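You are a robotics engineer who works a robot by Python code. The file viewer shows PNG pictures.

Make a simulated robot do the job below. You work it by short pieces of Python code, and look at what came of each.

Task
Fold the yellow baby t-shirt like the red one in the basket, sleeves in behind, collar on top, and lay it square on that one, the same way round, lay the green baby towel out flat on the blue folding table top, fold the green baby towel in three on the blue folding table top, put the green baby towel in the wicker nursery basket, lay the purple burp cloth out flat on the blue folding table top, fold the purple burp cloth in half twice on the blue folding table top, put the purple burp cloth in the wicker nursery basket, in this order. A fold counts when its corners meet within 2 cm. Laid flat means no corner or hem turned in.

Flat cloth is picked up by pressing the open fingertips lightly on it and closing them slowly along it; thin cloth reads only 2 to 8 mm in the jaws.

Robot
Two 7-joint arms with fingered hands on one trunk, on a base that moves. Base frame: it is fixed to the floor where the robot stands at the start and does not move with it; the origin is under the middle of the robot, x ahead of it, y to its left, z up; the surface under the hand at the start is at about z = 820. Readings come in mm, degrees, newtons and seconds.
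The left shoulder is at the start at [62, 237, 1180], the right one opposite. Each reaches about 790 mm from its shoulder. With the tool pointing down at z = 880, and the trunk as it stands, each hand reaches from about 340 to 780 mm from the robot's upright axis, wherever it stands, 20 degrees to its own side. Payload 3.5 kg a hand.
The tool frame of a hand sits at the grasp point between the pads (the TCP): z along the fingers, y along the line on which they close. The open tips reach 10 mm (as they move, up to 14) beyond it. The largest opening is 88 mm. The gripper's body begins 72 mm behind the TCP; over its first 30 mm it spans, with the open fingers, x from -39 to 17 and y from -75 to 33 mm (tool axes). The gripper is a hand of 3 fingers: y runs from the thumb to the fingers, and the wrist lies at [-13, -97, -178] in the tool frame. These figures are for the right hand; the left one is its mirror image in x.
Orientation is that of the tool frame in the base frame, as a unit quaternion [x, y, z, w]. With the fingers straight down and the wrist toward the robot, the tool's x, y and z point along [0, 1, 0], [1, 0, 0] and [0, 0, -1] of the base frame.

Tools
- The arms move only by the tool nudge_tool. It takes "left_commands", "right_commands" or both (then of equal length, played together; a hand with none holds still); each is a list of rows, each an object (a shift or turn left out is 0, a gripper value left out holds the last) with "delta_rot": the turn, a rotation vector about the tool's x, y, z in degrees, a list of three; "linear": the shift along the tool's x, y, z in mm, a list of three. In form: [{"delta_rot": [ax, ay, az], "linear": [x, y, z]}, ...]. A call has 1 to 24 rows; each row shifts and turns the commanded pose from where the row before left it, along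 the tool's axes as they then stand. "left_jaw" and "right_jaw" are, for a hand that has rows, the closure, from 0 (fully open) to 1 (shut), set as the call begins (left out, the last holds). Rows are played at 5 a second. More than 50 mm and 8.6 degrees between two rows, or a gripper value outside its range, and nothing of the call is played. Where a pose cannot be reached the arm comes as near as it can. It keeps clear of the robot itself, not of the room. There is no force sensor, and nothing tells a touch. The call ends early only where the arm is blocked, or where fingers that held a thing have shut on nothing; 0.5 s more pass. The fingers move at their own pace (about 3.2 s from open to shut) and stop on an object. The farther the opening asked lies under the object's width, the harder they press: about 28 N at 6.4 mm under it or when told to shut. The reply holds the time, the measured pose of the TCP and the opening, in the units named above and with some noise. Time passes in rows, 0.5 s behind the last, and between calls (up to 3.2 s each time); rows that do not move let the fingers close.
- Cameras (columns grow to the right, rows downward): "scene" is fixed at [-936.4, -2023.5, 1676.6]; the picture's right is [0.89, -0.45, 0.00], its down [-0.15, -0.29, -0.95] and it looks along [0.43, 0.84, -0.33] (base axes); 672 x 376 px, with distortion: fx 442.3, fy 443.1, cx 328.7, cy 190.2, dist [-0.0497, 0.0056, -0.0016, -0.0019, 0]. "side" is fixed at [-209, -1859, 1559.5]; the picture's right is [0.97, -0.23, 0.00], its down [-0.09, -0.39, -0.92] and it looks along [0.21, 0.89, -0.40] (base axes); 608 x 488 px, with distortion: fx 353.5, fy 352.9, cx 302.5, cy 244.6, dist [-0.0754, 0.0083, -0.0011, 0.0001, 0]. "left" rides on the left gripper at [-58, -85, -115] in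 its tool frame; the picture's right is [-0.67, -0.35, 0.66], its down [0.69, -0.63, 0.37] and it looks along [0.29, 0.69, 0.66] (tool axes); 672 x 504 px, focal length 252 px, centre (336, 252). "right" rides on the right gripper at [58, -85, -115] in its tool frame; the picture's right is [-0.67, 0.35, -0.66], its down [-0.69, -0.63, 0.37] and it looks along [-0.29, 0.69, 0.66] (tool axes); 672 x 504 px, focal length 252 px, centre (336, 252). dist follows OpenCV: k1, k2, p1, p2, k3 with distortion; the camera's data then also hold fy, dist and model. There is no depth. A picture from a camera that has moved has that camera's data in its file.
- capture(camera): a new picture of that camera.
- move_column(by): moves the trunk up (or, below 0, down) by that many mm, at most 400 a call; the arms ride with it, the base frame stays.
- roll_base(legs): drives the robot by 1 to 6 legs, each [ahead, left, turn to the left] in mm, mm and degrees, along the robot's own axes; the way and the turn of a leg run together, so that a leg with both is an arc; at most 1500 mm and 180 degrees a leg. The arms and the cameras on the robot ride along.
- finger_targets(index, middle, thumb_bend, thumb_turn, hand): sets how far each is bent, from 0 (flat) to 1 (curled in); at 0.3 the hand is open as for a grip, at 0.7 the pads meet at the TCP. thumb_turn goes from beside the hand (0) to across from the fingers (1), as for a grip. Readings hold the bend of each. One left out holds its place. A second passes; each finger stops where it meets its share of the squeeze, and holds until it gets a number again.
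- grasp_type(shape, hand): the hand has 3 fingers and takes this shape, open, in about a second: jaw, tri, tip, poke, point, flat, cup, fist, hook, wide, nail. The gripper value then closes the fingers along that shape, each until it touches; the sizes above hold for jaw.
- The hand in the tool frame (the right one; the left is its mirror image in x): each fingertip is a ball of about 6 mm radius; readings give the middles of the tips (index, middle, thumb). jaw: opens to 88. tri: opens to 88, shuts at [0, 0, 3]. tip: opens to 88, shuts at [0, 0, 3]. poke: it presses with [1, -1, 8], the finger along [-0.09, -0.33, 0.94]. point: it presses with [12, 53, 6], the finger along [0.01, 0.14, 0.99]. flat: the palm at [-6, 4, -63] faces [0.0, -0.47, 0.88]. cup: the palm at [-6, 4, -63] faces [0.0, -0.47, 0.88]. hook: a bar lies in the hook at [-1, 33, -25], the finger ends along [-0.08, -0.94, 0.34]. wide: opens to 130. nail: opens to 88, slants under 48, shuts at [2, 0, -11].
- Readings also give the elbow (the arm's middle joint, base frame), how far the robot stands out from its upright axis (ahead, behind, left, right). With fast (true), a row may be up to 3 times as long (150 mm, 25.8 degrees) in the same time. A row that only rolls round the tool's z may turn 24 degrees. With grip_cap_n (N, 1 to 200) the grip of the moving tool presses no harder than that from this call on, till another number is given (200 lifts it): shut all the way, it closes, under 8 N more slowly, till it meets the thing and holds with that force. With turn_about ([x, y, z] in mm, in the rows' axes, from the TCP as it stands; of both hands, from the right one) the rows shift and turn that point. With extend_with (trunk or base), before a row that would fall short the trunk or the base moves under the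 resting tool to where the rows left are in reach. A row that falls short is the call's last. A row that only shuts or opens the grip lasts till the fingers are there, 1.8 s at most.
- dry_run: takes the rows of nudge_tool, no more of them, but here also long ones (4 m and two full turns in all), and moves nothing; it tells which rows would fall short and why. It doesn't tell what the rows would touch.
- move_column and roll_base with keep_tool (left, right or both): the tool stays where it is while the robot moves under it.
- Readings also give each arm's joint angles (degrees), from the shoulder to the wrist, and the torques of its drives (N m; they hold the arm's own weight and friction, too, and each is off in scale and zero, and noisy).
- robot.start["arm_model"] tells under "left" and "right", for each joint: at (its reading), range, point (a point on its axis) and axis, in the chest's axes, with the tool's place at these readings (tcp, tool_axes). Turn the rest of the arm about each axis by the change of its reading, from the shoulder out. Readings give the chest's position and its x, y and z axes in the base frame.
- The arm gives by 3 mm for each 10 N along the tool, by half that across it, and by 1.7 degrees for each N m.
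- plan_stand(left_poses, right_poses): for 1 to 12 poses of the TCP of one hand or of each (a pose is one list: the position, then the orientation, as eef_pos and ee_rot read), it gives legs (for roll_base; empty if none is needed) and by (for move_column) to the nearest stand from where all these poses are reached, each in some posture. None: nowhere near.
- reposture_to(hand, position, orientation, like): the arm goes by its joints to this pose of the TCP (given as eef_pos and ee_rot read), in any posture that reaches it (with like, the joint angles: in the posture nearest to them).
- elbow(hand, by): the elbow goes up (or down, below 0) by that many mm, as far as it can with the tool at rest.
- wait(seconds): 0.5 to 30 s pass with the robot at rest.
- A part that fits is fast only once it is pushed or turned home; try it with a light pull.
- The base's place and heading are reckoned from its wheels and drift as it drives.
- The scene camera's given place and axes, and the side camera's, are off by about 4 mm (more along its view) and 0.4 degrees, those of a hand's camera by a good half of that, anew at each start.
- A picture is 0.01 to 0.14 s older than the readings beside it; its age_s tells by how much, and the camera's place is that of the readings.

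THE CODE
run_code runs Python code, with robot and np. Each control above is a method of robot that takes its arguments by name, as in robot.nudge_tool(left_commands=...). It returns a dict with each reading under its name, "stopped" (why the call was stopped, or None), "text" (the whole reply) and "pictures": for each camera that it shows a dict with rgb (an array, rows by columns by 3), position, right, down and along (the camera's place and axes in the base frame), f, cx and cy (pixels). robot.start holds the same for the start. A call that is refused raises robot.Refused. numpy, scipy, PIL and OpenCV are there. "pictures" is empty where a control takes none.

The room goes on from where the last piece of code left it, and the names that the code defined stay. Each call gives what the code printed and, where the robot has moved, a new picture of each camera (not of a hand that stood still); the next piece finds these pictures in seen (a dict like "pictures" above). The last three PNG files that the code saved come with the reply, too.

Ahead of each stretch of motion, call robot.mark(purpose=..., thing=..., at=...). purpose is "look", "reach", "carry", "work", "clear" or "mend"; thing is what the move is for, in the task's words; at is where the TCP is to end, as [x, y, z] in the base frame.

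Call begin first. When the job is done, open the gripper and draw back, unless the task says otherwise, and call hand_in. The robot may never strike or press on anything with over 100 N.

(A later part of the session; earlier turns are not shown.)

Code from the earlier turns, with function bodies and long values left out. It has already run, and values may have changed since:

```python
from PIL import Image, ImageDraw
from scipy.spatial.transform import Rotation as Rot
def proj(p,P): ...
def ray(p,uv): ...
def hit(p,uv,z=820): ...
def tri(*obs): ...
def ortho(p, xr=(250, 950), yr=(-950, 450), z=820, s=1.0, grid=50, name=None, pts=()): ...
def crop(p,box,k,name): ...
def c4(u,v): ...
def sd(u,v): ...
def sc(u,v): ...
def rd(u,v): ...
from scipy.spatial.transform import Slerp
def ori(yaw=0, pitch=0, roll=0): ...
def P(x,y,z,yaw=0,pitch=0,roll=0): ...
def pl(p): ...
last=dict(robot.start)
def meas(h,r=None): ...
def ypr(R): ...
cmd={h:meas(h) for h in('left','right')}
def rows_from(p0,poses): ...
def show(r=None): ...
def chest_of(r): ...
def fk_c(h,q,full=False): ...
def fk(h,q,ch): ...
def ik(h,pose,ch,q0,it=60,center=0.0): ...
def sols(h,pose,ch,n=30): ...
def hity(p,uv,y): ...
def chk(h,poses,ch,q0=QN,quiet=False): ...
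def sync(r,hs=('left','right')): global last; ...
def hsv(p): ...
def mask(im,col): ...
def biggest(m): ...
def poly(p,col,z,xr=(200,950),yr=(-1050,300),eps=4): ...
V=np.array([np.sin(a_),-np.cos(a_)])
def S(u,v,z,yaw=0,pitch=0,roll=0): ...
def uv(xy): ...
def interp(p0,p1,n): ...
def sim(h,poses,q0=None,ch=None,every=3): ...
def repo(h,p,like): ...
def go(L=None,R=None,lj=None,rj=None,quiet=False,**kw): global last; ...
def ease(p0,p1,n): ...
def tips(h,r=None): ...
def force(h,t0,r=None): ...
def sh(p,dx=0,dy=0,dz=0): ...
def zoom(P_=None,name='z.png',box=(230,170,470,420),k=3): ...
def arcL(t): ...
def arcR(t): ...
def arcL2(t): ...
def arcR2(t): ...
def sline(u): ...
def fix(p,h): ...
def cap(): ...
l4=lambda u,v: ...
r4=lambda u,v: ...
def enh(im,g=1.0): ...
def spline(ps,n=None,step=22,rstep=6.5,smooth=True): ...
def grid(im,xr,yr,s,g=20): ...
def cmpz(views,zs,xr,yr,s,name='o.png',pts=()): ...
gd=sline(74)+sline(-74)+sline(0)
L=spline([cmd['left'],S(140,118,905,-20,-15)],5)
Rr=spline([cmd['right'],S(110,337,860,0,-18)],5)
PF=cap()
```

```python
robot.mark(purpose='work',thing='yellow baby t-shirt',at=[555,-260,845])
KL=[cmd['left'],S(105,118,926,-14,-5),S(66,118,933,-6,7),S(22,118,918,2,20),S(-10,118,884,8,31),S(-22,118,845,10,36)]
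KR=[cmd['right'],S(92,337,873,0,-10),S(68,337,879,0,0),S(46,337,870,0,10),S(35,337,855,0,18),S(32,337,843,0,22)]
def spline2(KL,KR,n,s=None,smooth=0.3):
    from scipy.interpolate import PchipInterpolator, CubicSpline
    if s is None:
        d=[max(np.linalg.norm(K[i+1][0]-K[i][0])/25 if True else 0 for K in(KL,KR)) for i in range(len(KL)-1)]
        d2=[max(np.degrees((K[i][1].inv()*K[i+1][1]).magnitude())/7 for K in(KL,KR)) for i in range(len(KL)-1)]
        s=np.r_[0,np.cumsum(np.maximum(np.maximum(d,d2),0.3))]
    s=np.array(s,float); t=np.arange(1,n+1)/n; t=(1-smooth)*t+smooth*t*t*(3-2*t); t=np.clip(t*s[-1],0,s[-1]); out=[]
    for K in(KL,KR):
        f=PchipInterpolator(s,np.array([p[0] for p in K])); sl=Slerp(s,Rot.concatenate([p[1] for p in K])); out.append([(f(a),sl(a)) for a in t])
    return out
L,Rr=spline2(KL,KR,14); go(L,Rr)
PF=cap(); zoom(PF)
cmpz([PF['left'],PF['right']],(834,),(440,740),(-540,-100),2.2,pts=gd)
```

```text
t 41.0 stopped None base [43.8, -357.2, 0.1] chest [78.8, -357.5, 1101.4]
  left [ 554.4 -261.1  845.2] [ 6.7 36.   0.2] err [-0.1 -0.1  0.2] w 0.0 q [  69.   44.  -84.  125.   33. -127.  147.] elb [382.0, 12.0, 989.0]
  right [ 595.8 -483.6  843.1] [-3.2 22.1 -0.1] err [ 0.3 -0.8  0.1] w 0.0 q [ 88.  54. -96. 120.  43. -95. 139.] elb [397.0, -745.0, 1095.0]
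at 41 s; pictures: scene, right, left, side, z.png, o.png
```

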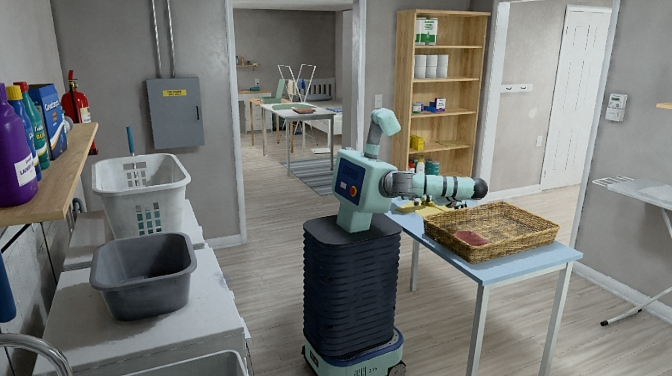

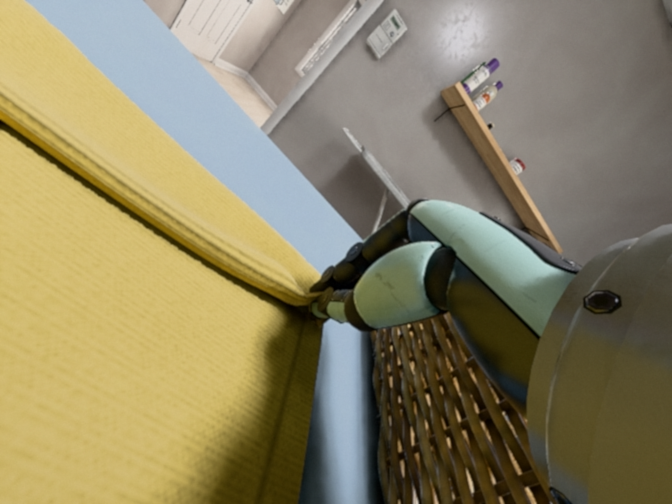

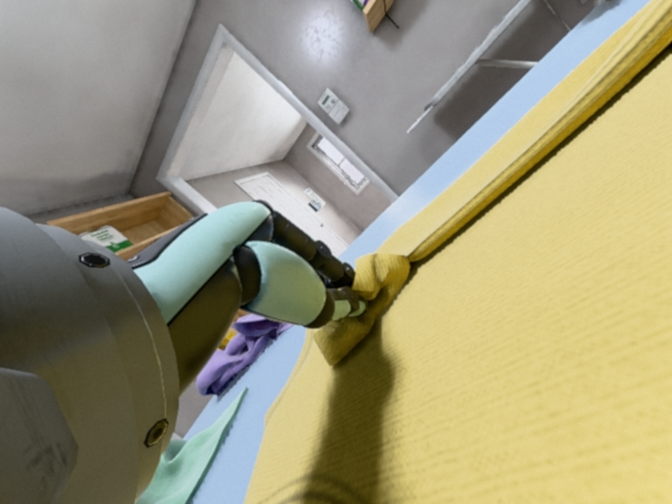

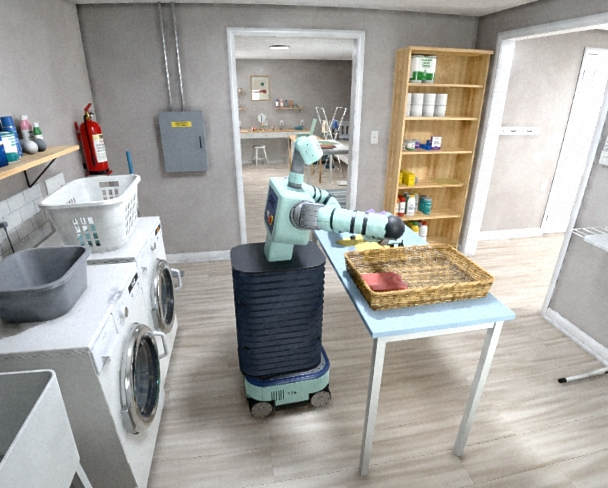

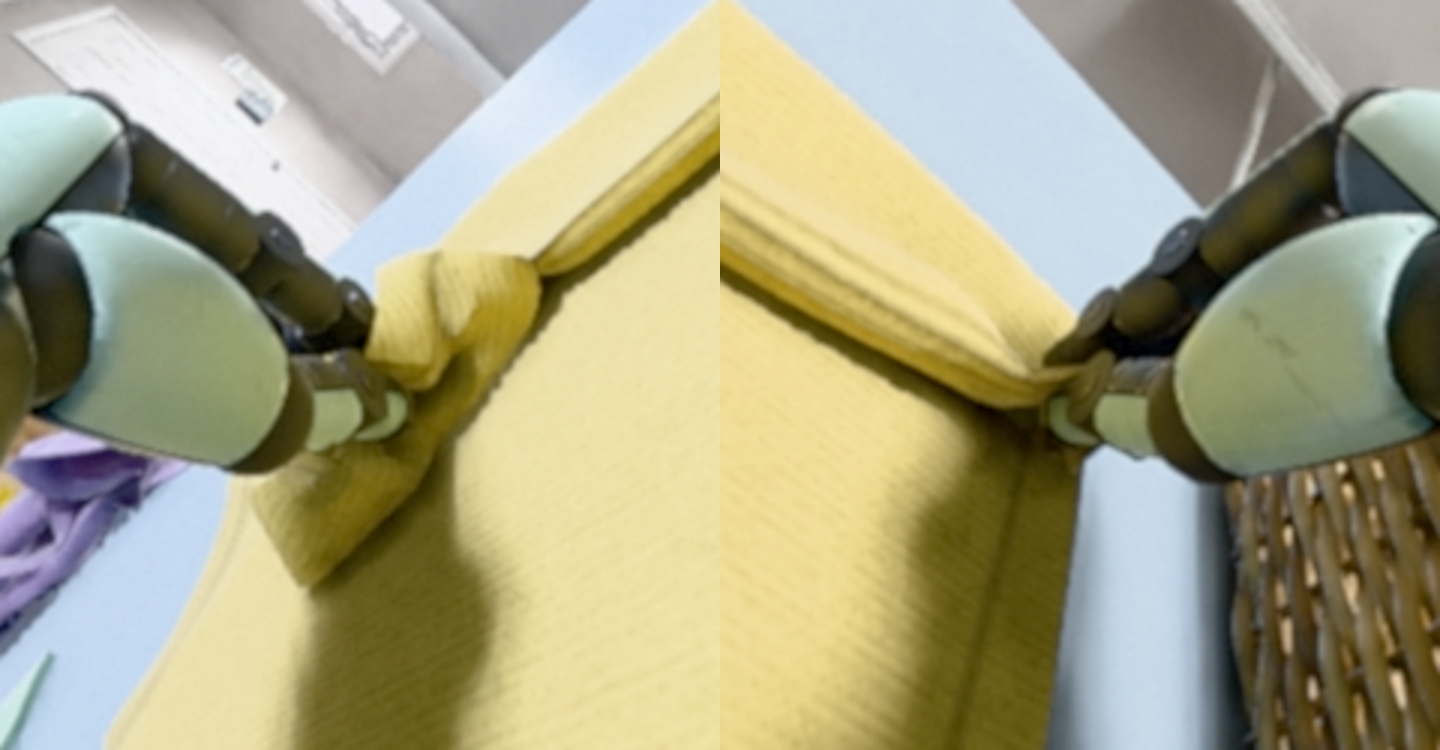

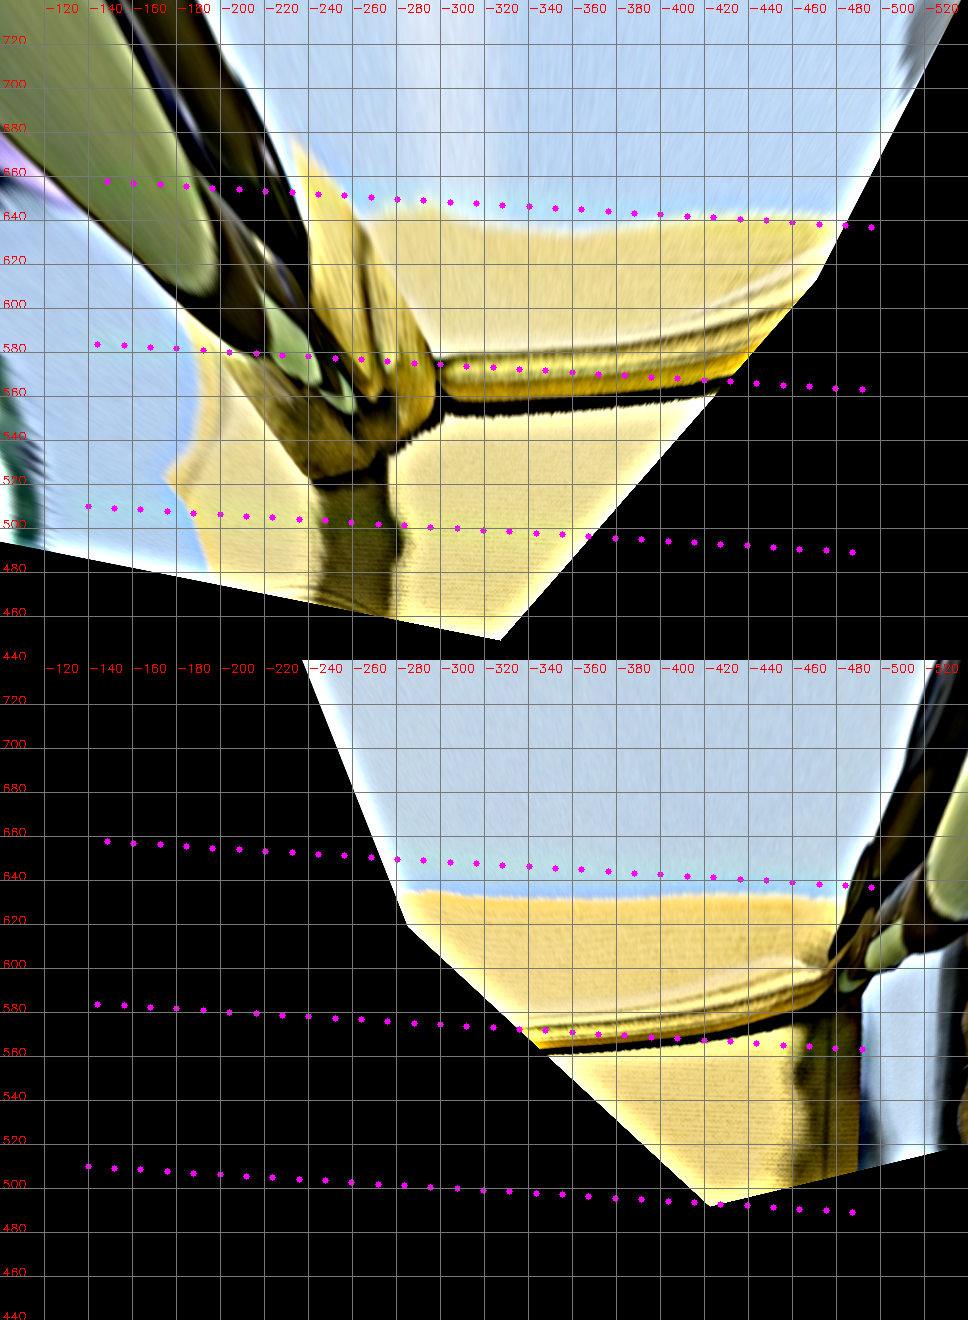

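```python
robot.mark(purpose='mend',thing='yellow baby t-shirt',at=[555,-260,845])
KL=[cmd['left'],S(20,118,889,6,22),S(70,118,925,-4,3),S(112,118,918,-12,-8)]
KR=[cmd['right'],S(48,337,860,0,14),S(72,337,878,0,2),S(96,337,872,0,-8)]
L,Rr=spline2(KL,KR,9)
KL=[L[-1],S(84,118,931,-4,0),S(60,118,926,4,8),S(20,118,887,12,22),S(-12,118,855,18,33),S(-27,118,843,20,36)]
KR=[Rr[-1],S(80,337,879,0,-2),S(66,337,876,0,5),S(48,337,859,0,14),S(36,337,847,0,20),S(30,337,842,0,22)]
L2,R2=spline2(KL,KR,13)
sim('left',L+L2,every=6)
go(L+L2,Rr+R2)
PF=cap(); zoom(PF)
cmpz([PF['left'],PF['right']],(834,),(440,740),(-540,-100),2.2,pts=gd)
```

```text
left [ 639.6 -266.   924.1] [-6.2  5.3  0.2] q [ 91.  52. -75. 104.  74. -83.  97.] e 0 a 0 elb [ 408.   18. 1115.]
   left [ 660.  -267.3  931. ] [-7.3  0.1  0. ] q [ 95.  50. -76.  94.  83. -80.  87.] e 0 a 0 elb [ 415.    2. 1127.]
   left [ 591.6 -263.2  882. ] [ 9.5 23.7  0.1] q [  88.   47.  -87.  119.   57. -114.  146.] e 0 a 0 elb [ 415.   -1. 1084.]
   left [ 549.5 -260.7  843. ] [16.6 36.  -0. ] q [  73.   37.  -88.  120.   55. -149.  170.] e 0 a 0 elb [401. -22. 994.]
t 45.9 stopped None base [43.8, -357.2, 0.1] chest [78.8, -357.6, 1101.7]
  left [ 549.3 -261.   843.4] [16.6 36.   0.1] err [-0.2 -0.3  0.4] w 0.0 q [  65.   37.  -79.  121.   46. -147.  159.] elb [379.0, -15.0, 960.0]
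  right [ 593.9 -483.3  843.3] [-3.4 21.9  0.1] err [ 0.4 -0.6  1.3] w 0.0 q [ 90.  54. -98. 120.  43. -94. 141.] elb [399.0, -743.0, 1101.0]
at 46 s; pictures: scene, left, side, z.png, o.png
```

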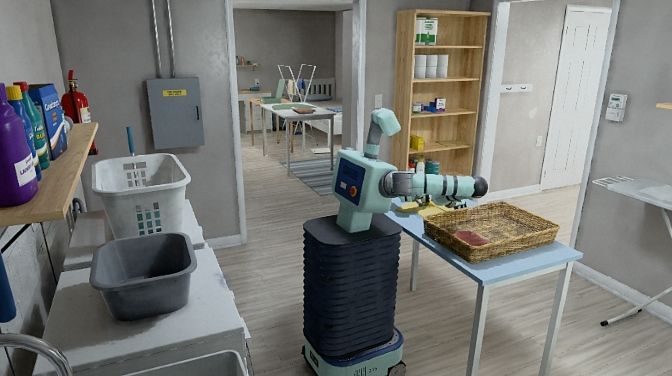

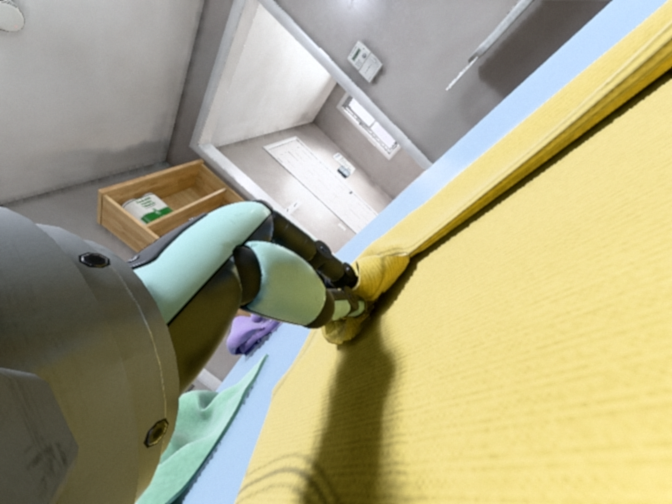

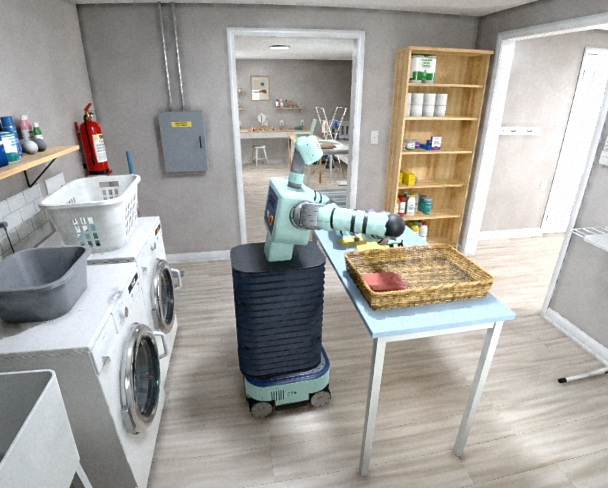

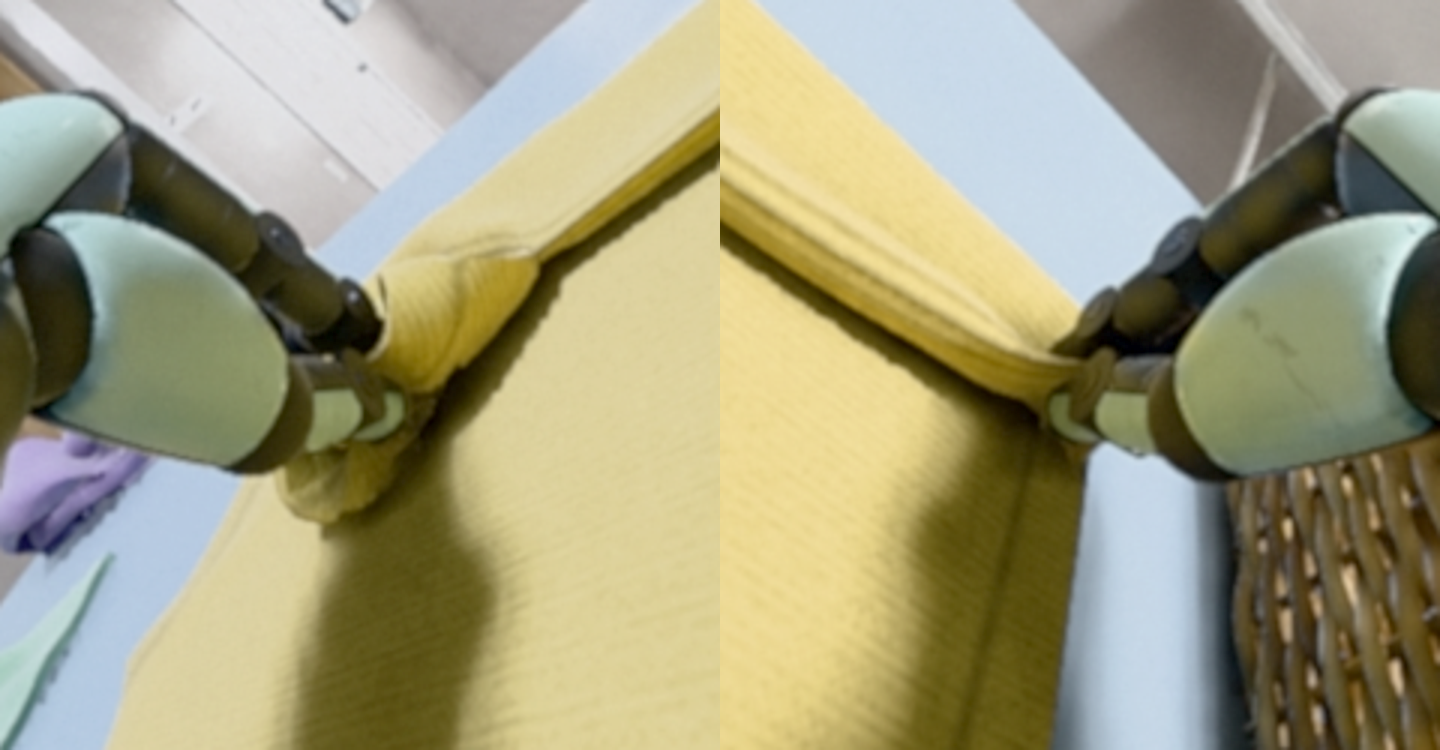

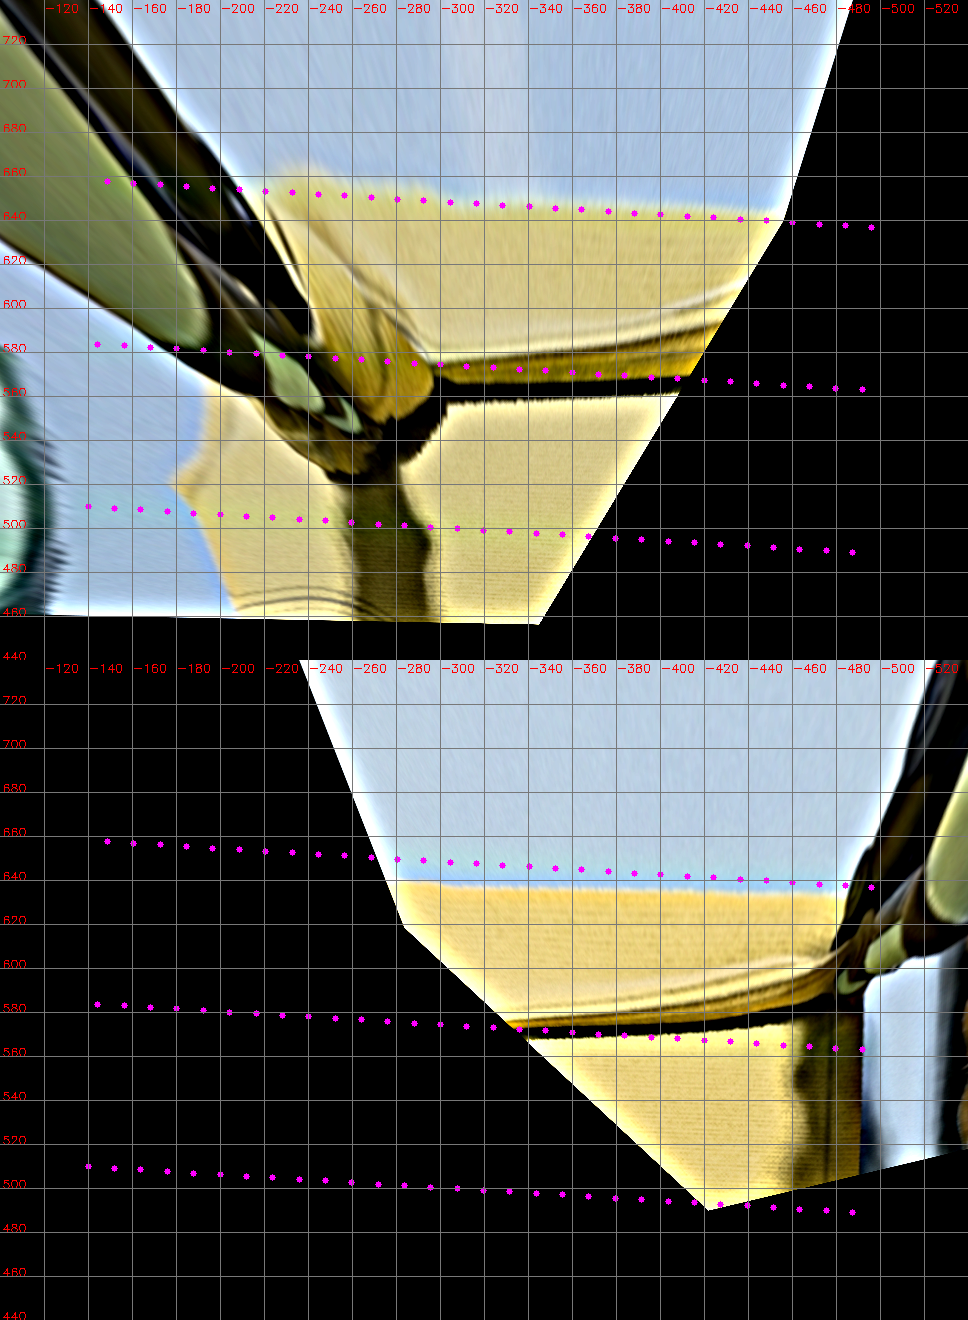

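```python
robot.mark(purpose='clear',thing='yellow baby t-shirt',at=[470,-240,950])
KL=[cmd['left'],S(-30,118,843,18,28),S(-48,119,842,14,15),S(-72,120,843,8,10),S(-88,112,880,0,6),S(-95,100,960,-12,0)]
KR=[cmd['right'],S(28,337,843,0,17),S(16,337,842,0,10),S(0,337,844,0,6),S(-25,335,880,4,2),S(-60,330,960,10,0)]
L,Rr=spline2(KL,KR,16,s=[0,2.5,5,7.5,10.5,15],smooth=0.1)
go(L,Rr,lj=0.68,rj=0.68)
robot.mark(purpose='reach',thing='yellow baby t-shirt',at=[384,-230,831])
r=robot.roll_base(legs=[[-75,0,0]]); 
def rebase(r,old):
    """carry the commanded poses along with a move of base or trunk"""
    global last
    for h in('left','right'):
        m0=meas(h,old); m1=meas(h,r); cmd[h]=(cmd[h][0]+m1[0]-m0[0],m1[1]*m0[1].inv()*cmd[h][1])
    last=r
rebase(r,last); show()
PF=cap()
cmpz([PF['left'],PF['right']],(823,834),(330,680),(-540,-100),1.9,pts=gd)
```

```text
t 49.7 stopped None base [43.8, -357.2, 0.1] chest [77.9, -357.0, 1102.6]
  left [ 482.2 -239.1  961.2] [-15.6   0.   -0.2] err [-0.5 -0.4  1.2] w 28.8 q [  78.   64.  -52.  138.   93. -106.  106.] elb [360.0, 82.0, 1097.0]
  right [ 503.7 -470.4  961.2] [ 6.6 -0.2 -0.2] err [-0.3 -0.   1.2] w 29.2 q [112.  67. -90. 133.  87. -85. 116.] elb [361.0, -768.0, 1215.0]
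t 51.3 stopped None base [-25.9, -355.0, 0.0] chest [2.1, -356.9, 1102.7]
  left [ 406.8 -238.7  960.7] [-15.5  -0.    0. ] err [-0.5 -0.4  1.2] w 28.8 q [  78.   64.  -52.  137.   93. -106.  106.] elb [284.0, 82.0, 1097.0]
  right [ 428.8 -470.2  960.4] [ 6.6 -0.1 -0.1] err [-0.3 -0.   1.2] w 29.2 q [111.  67. -90. 133.  87. -85. 116.] elb [286.0, -768.0, 1214.0]
at 51 s; pictures: scene, right, left, side, o.png
```

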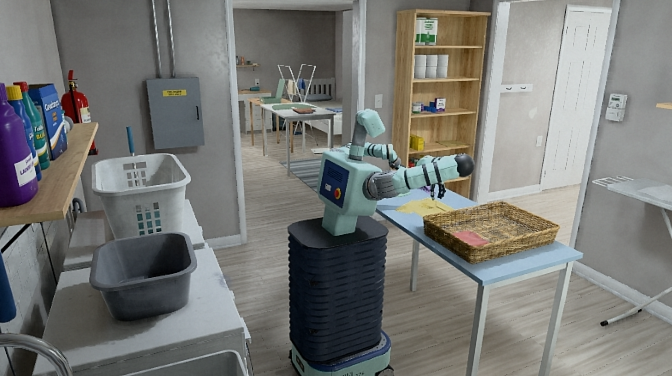

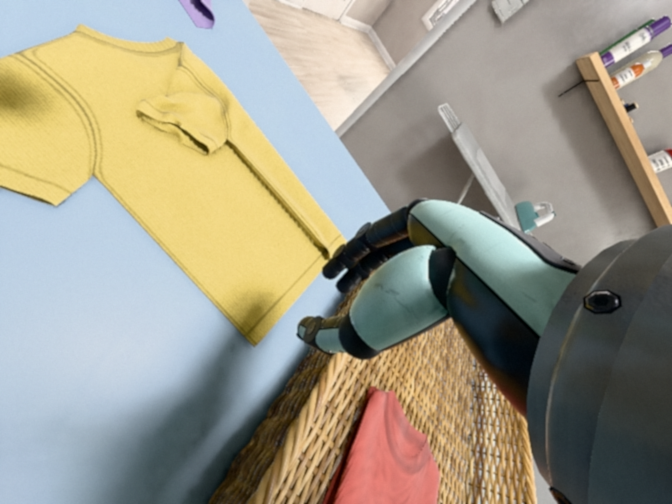

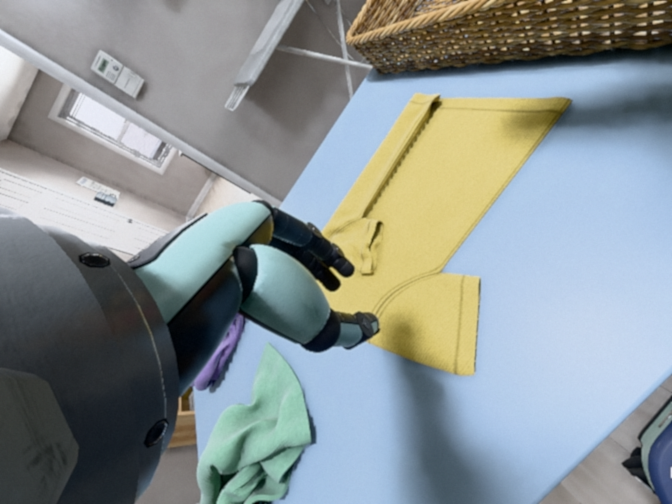

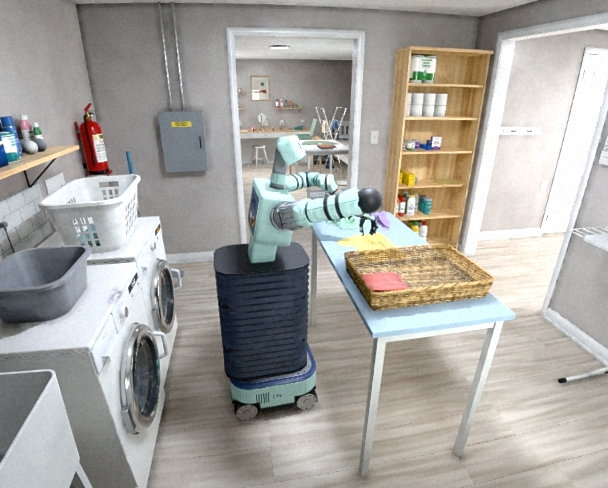

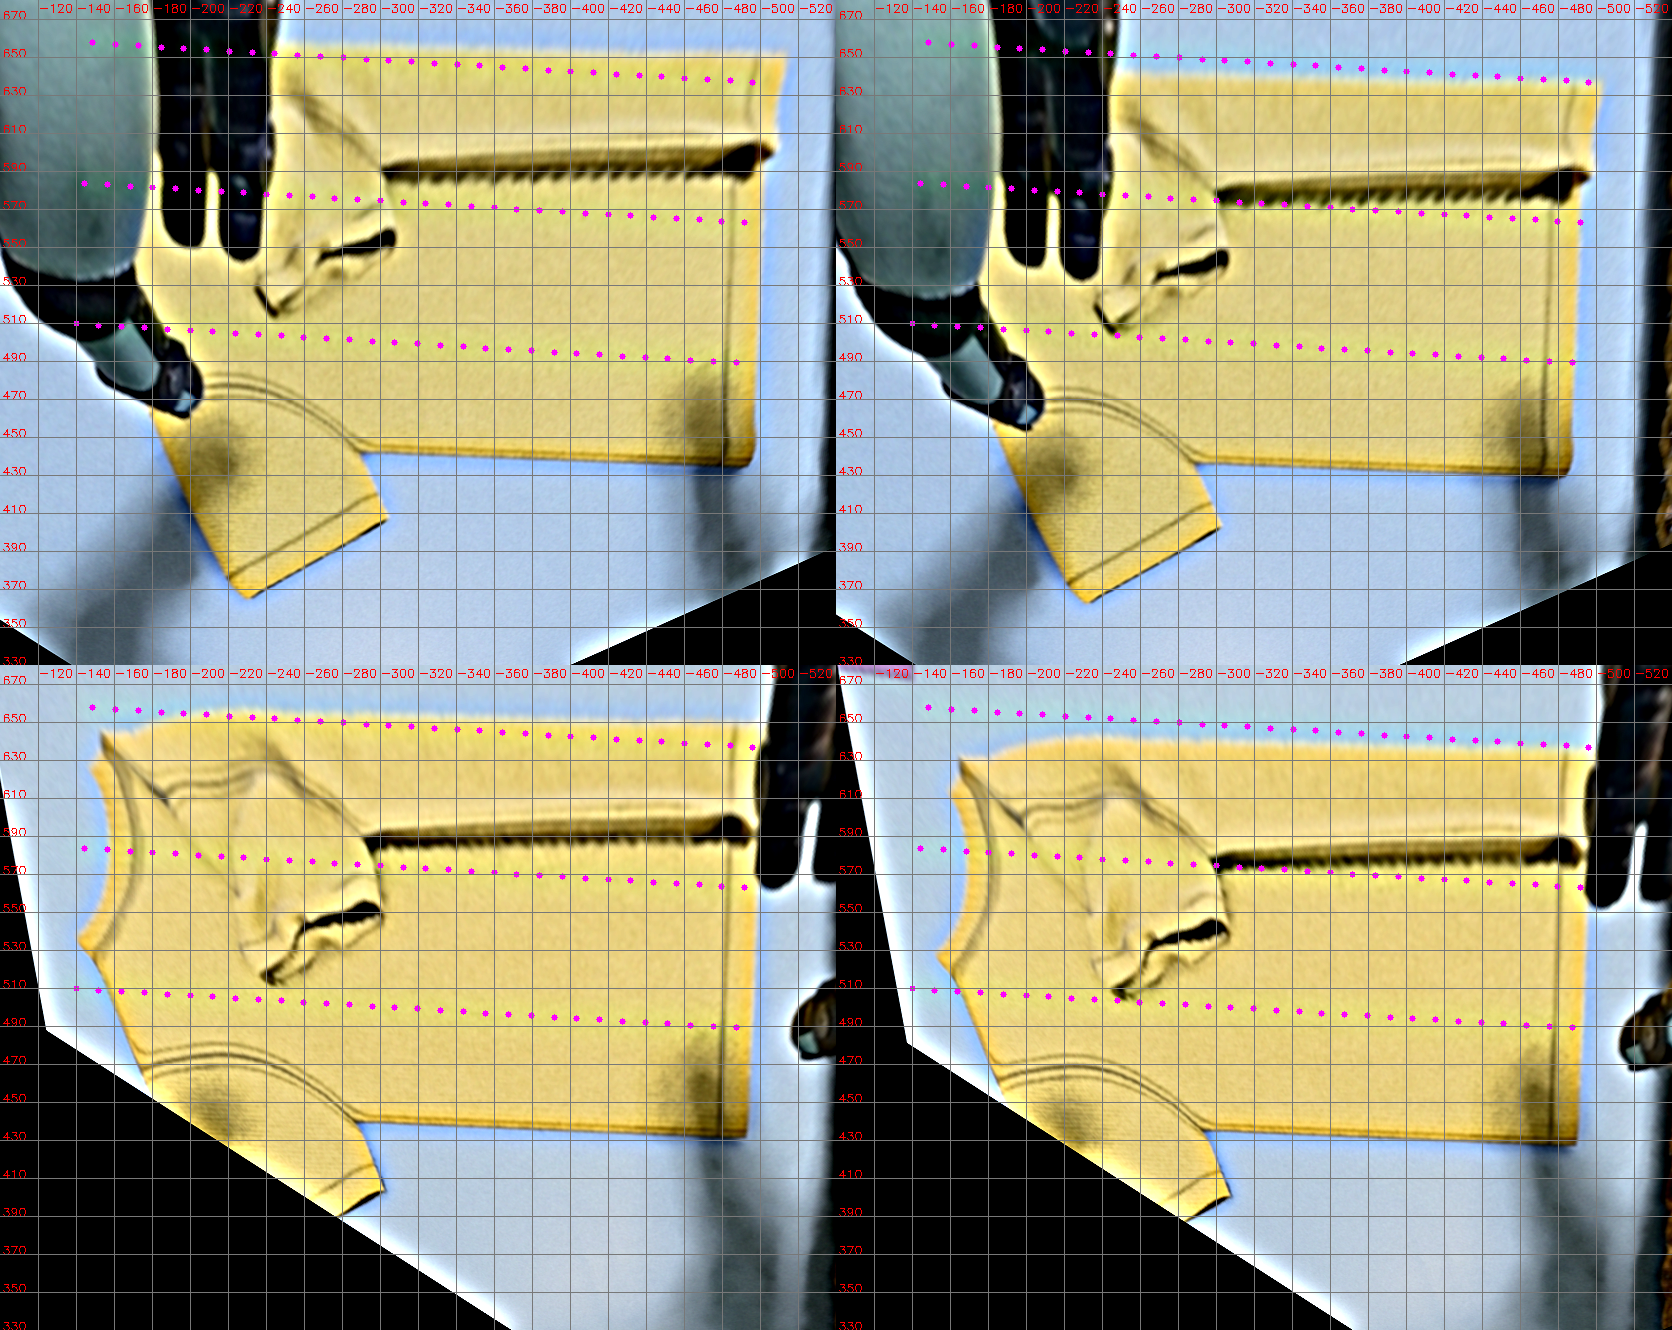

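```python
for h in cmd: cmd[h]=(cmd[h][0]+[-0.5,-0.3,1.1],cmd[h][1])
gl=P(390.5,-238.5,829.7,-16); gr=P(450.5,-477,829.7,33,0,-5)
sim('left',interp(cmd['left'],gl,4),every=4); sim('right',interp(cmd['right'],gr,6),every=6)
L,Rr=spline2([cmd['left'],sh(gl,0,0,60),sh(gl,0,0,14)],[cmd['right'],sh(gr,0,2,60),sh(gr,0,0,14)],8)
go(L,Rr)
PF=cap(); zoom(PF)
a=grid(enh(ortho(PF['left'],(340,460),(-300,-180),823,5,0,pts=tips('left'))),(340,460),(-300,-180),5)
b=grid(enh(ortho(PF['right'],(400,520),(-540,-420),823,5,0,pts=tips('right'))),(400,520),(-540,-420),5)
Image.fromarray(np.hstack([a,b])).save('o.png')
```

```text
left [ 390.5 -238.5  829.7] [-16.  -0.   0.] q [ 58.  57. -61. 136.  62. -98. 102.] e 0 a 0 elb [258.  84. 999.]
   right [ 450.5 -477.   829.7] [33. -0. -5.] q [ 90.  64. -94. 123.  56. -59.  83.] e 0 a 0 elb [ 296. -781. 1123.]
t 53.4 stopped None base [-25.6, -355.0, 0.0] chest [2.9, -357.2, 1102.7]
  left [ 390.1 -239.   844. ] [-16.   -0.1  -0.1] err [-0.4 -0.5  0.3] w 28.8 q [  60.   59.  -60.  138.   66. -100.  104.] elb [261.0, 85.0, 1013.0]
  right [ 450.  -477.2  843.5] [33.  -0.2 -4.9] err [-0.5 -0.2 -0.2] w 29.2 q [ 90.  65. -91. 125.  60. -62.  81.] elb [292.0, -787.0, 1125.0]
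at 53 s; pictures: scene, right, left, side, z.png, o.png
```

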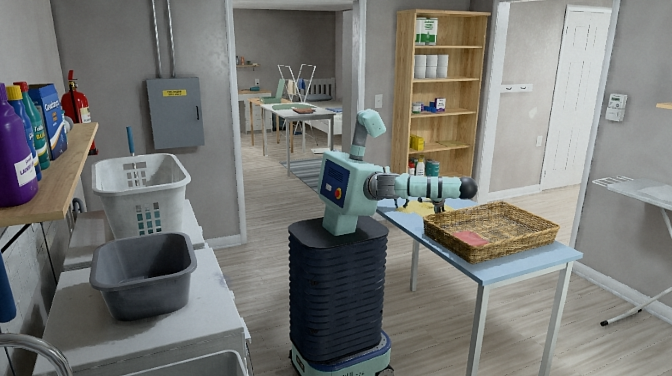

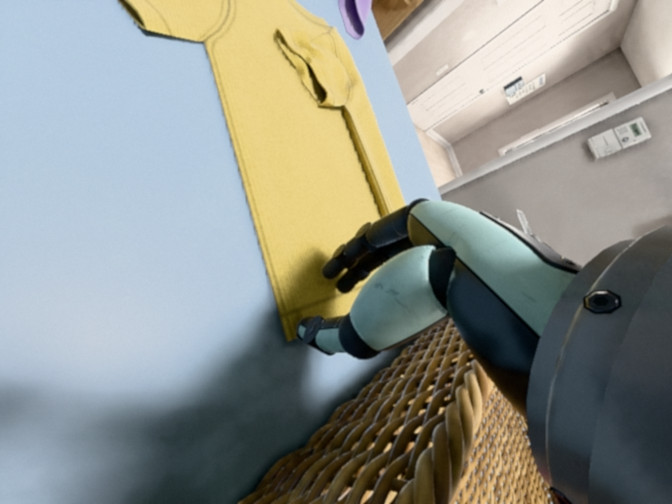

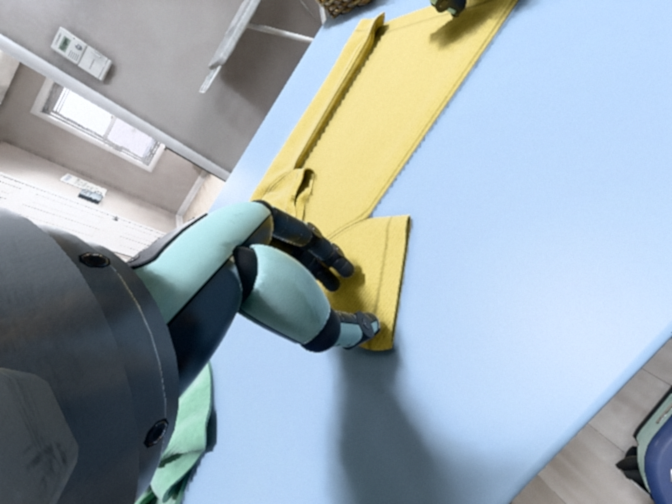

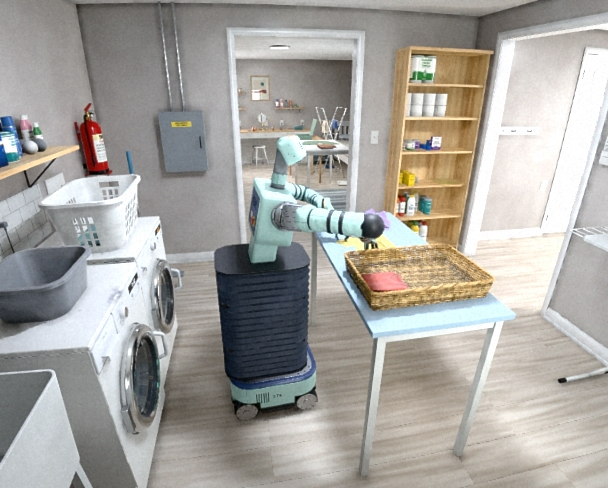

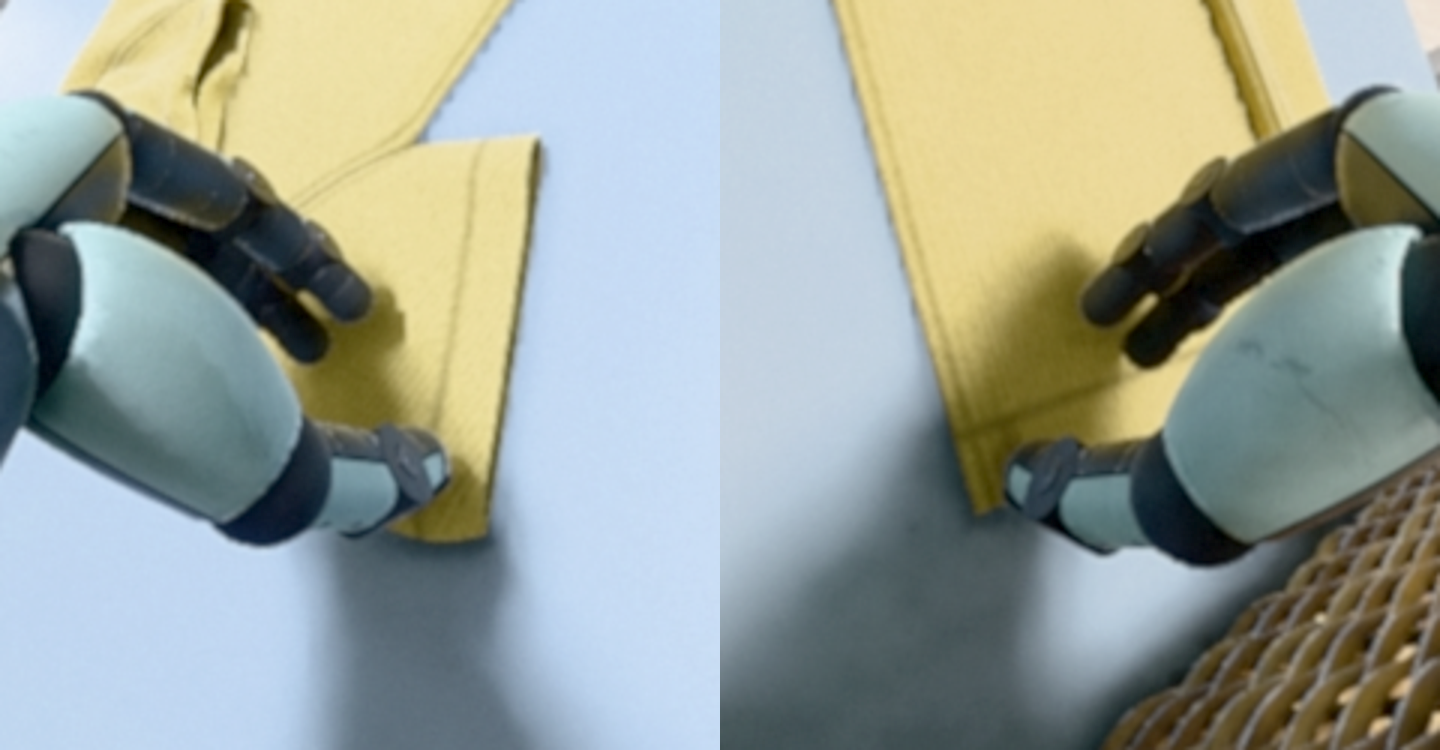

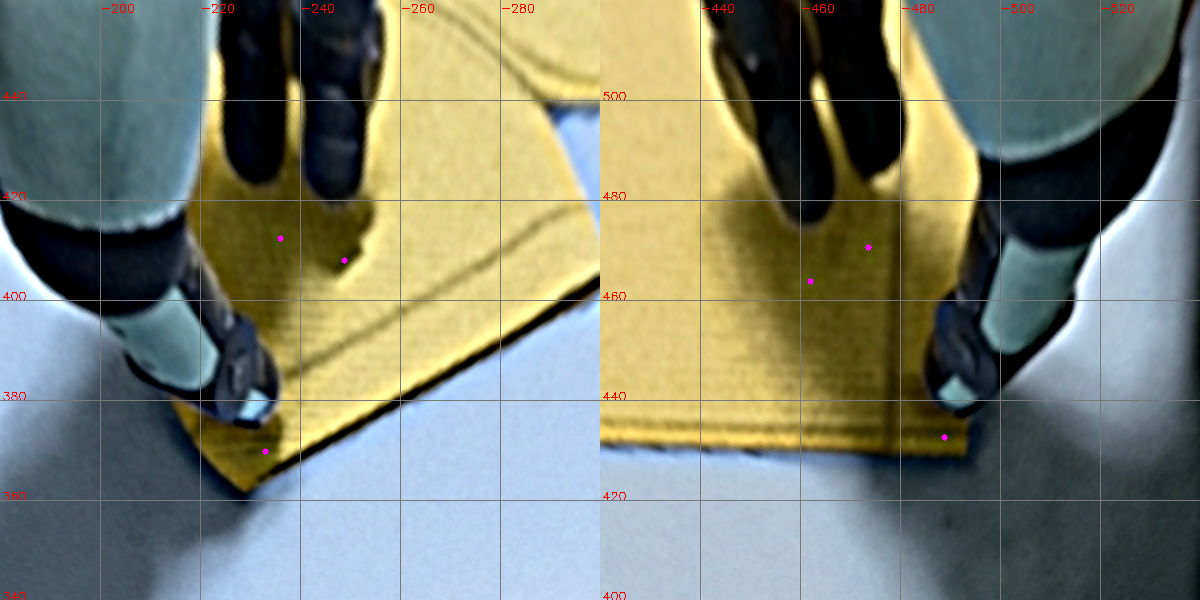

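```python
def ty(p,d):
    v=p[1].apply([0,1,0]); v[2]=0; v/=np.linalg.norm(v); return (p[0]+v*d,p[1])
gl=sh(gl,-1.5,1); gr=sh(gr,0.5,0)
go(ease(cmd['left'],gl,3),ease(cmd['right'],gr,3))
cs=[0.15,0.35,0.55,0.75,0.92,1,1]
go([ty(gl,12*c) for c in cs],[ty(gr,12*c) for c in cs],lj=1,rj=1)
print(uv(cmd['left'][0]),uv(cmd['right'][0]))
robot.mark(purpose='work',thing='yellow baby t-shirt',at=[597,-252,848])
def ST(u,v,z,yaw=0,tilt=0,roll=0):
    """tilt about the fold axis (V): >0 fingers point to +u"""
    p=S(u,v,z,yaw,0,roll); ax=np.r_[V,0]
    return (p[0],Rot.from_rotvec(ax*np.radians(tilt))*p[1])
print(ST(0,0,0,0,20)[1].apply([0,0,1])*100)
L,Rr=spline2([cmd['left'],ST(-150,106,862,-10,0),ST(-112,106,898,-5,-4)],[cmd['right'],ST(-95,334,840,35,0,-5),ST(-87,334,850,33,-5,-5)],7)
go(L,Rr)
PF=cap(); _=zoom(PF)
```

```text
t 54.5 stopped None base [-25.6, -355.0, 0.0] chest [2.0, -357.1, 1102.8]
  left [ 388.3 -238.2  831.4] [-16.    0.   -0.2] err [-0.7 -0.7  1.7] w 28.8 q [ 58.  58. -61. 137.  62. -98. 103.] elb [257.0, 85.9, 1004.0]
  right [ 451.1 -476.9  831.5] [32.9  0.1 -4.9] err [0.1 0.1 1.8] w 29.5 q [ 88.  64. -91. 124.  58. -62.  82.] elb [293.0, -785.0, 1116.0]
t 56.4 stopped None base [-25.6, -355.0, 0.0] chest [1.8, -357.2, 1102.7]
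  left [ 400.1 -241.1  832.4] [-16.  -0.   0.] err [-0.4 -0.3  2.7] w 0.0 q [ 60.  58. -61. 135.  63. -97. 101.] elb [261.0, 81.0, 1005.0]
  right [ 460.6 -470.1  831.8] [33.   0.1 -4.9] err [-0.5  0.4  2.1] w 0.0 q [ 88.  62. -91. 122.  59. -61.  80.] elb [300.0, -778.0, 1115.0]
[-176.9  107. ] [-102.9  332.7]
[ 34.1  -2.  -94. ]
t 58.3 stopped None base [-25.6, -355.0, 0.0] chest [3.0, -357.1, 1103.7]
  left [ 465.4 -244.4  898.1] [-8.8 -4.  -0.6] err [-0.  -0.7  0.1] w 0.0 q [  73.   56.  -57.  122.   83. -102.  102.] elb [298.0, 57.0, 1054.0]
  right [ 477.2 -472.7  850.4] [29.9 -4.3 -2.1] err [0.4 0.1 0.4] w 0.0 q [ 94.  62. -92. 116.  72. -60.  76.] elb [304.0, -769.0, 1138.0]
at 58 s; pictures: scene, right, left, side, z.png
```

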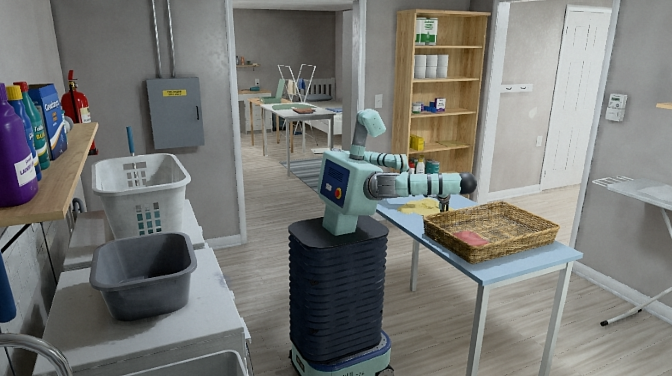

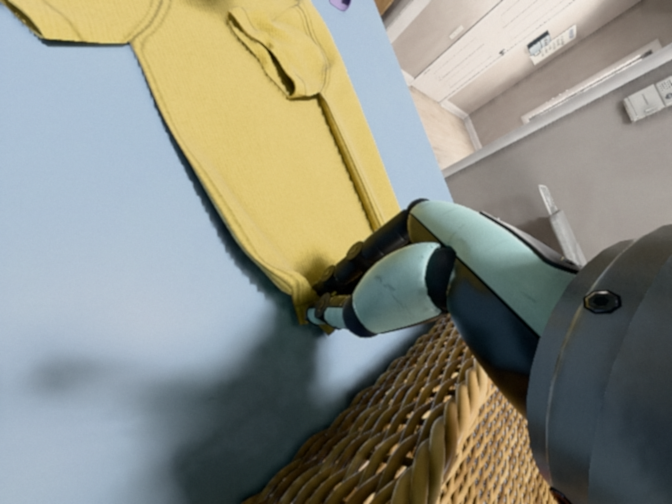

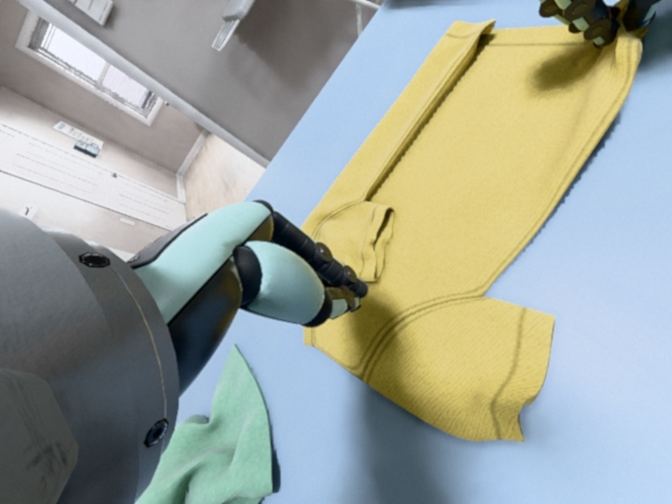

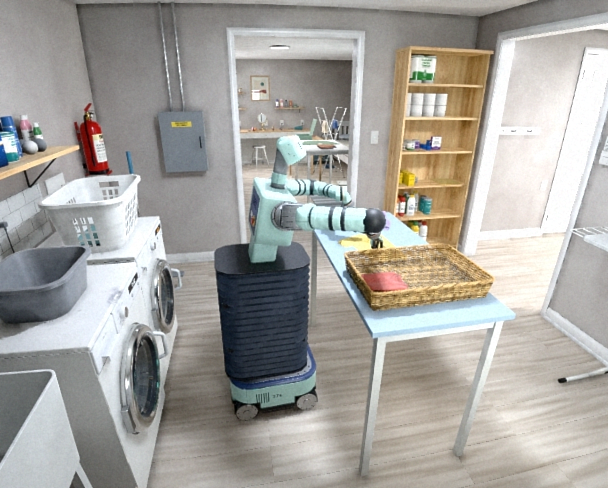

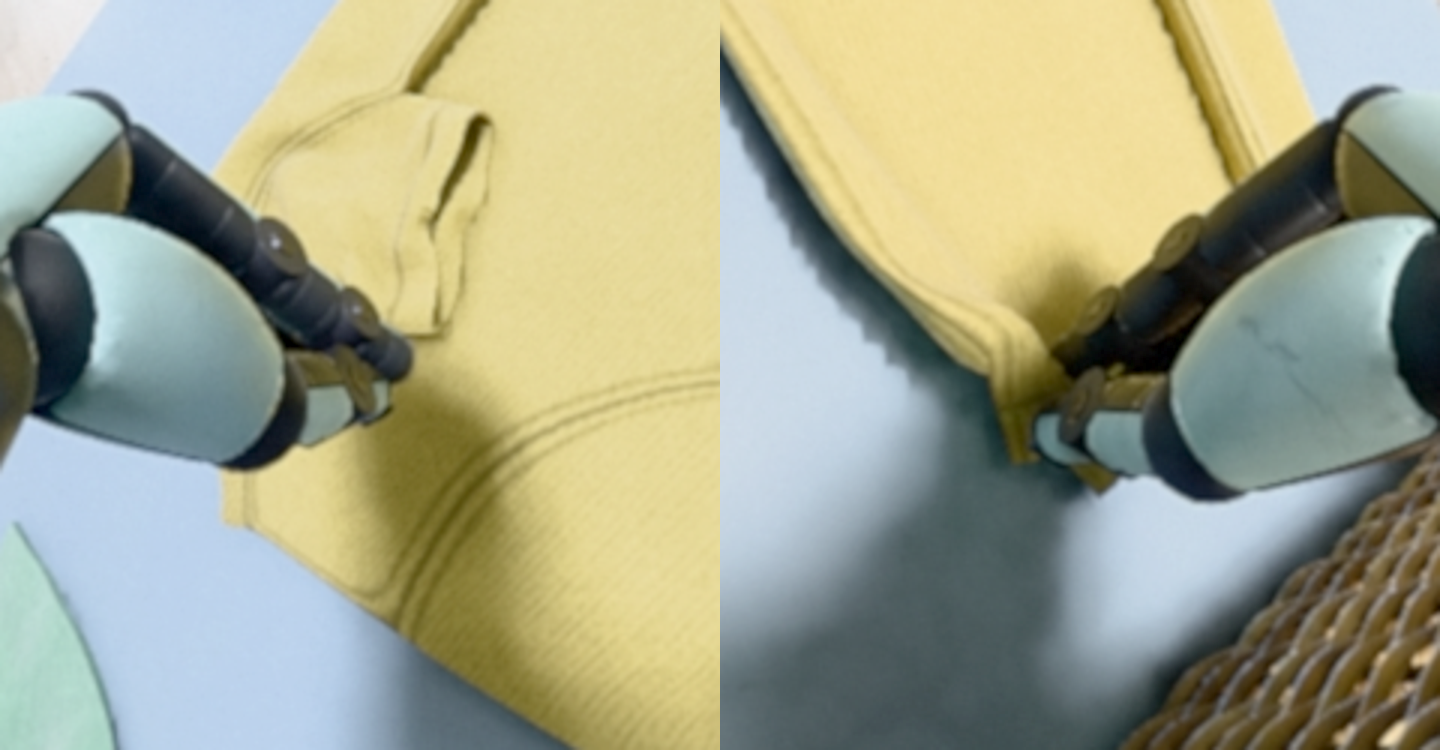

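```python
print(last['left_fingertips'],last['right_fingertips'],last['left_bend'],last['right_bend'])
crop(PF['left'],(400,270,600,470),5,'l.png')
cmpz([PF['left']],(823,830),(330,500),(-340,-160),4)
```

```text
[[-5.4, 0.5, 3.5], [10.1, 1.2, 3.0], [1.7, -2.3, 0.6]] [[5.1, 1.9, 2.6], [-10.6, 2.2, 5.2], [0.8, -9.8, 3.0]] [0.71, 0.71, 0.7, 1.0] [0.71, 0.7, 0.7, 1.0]
at 58 s; pictures: l.png, o.png
```

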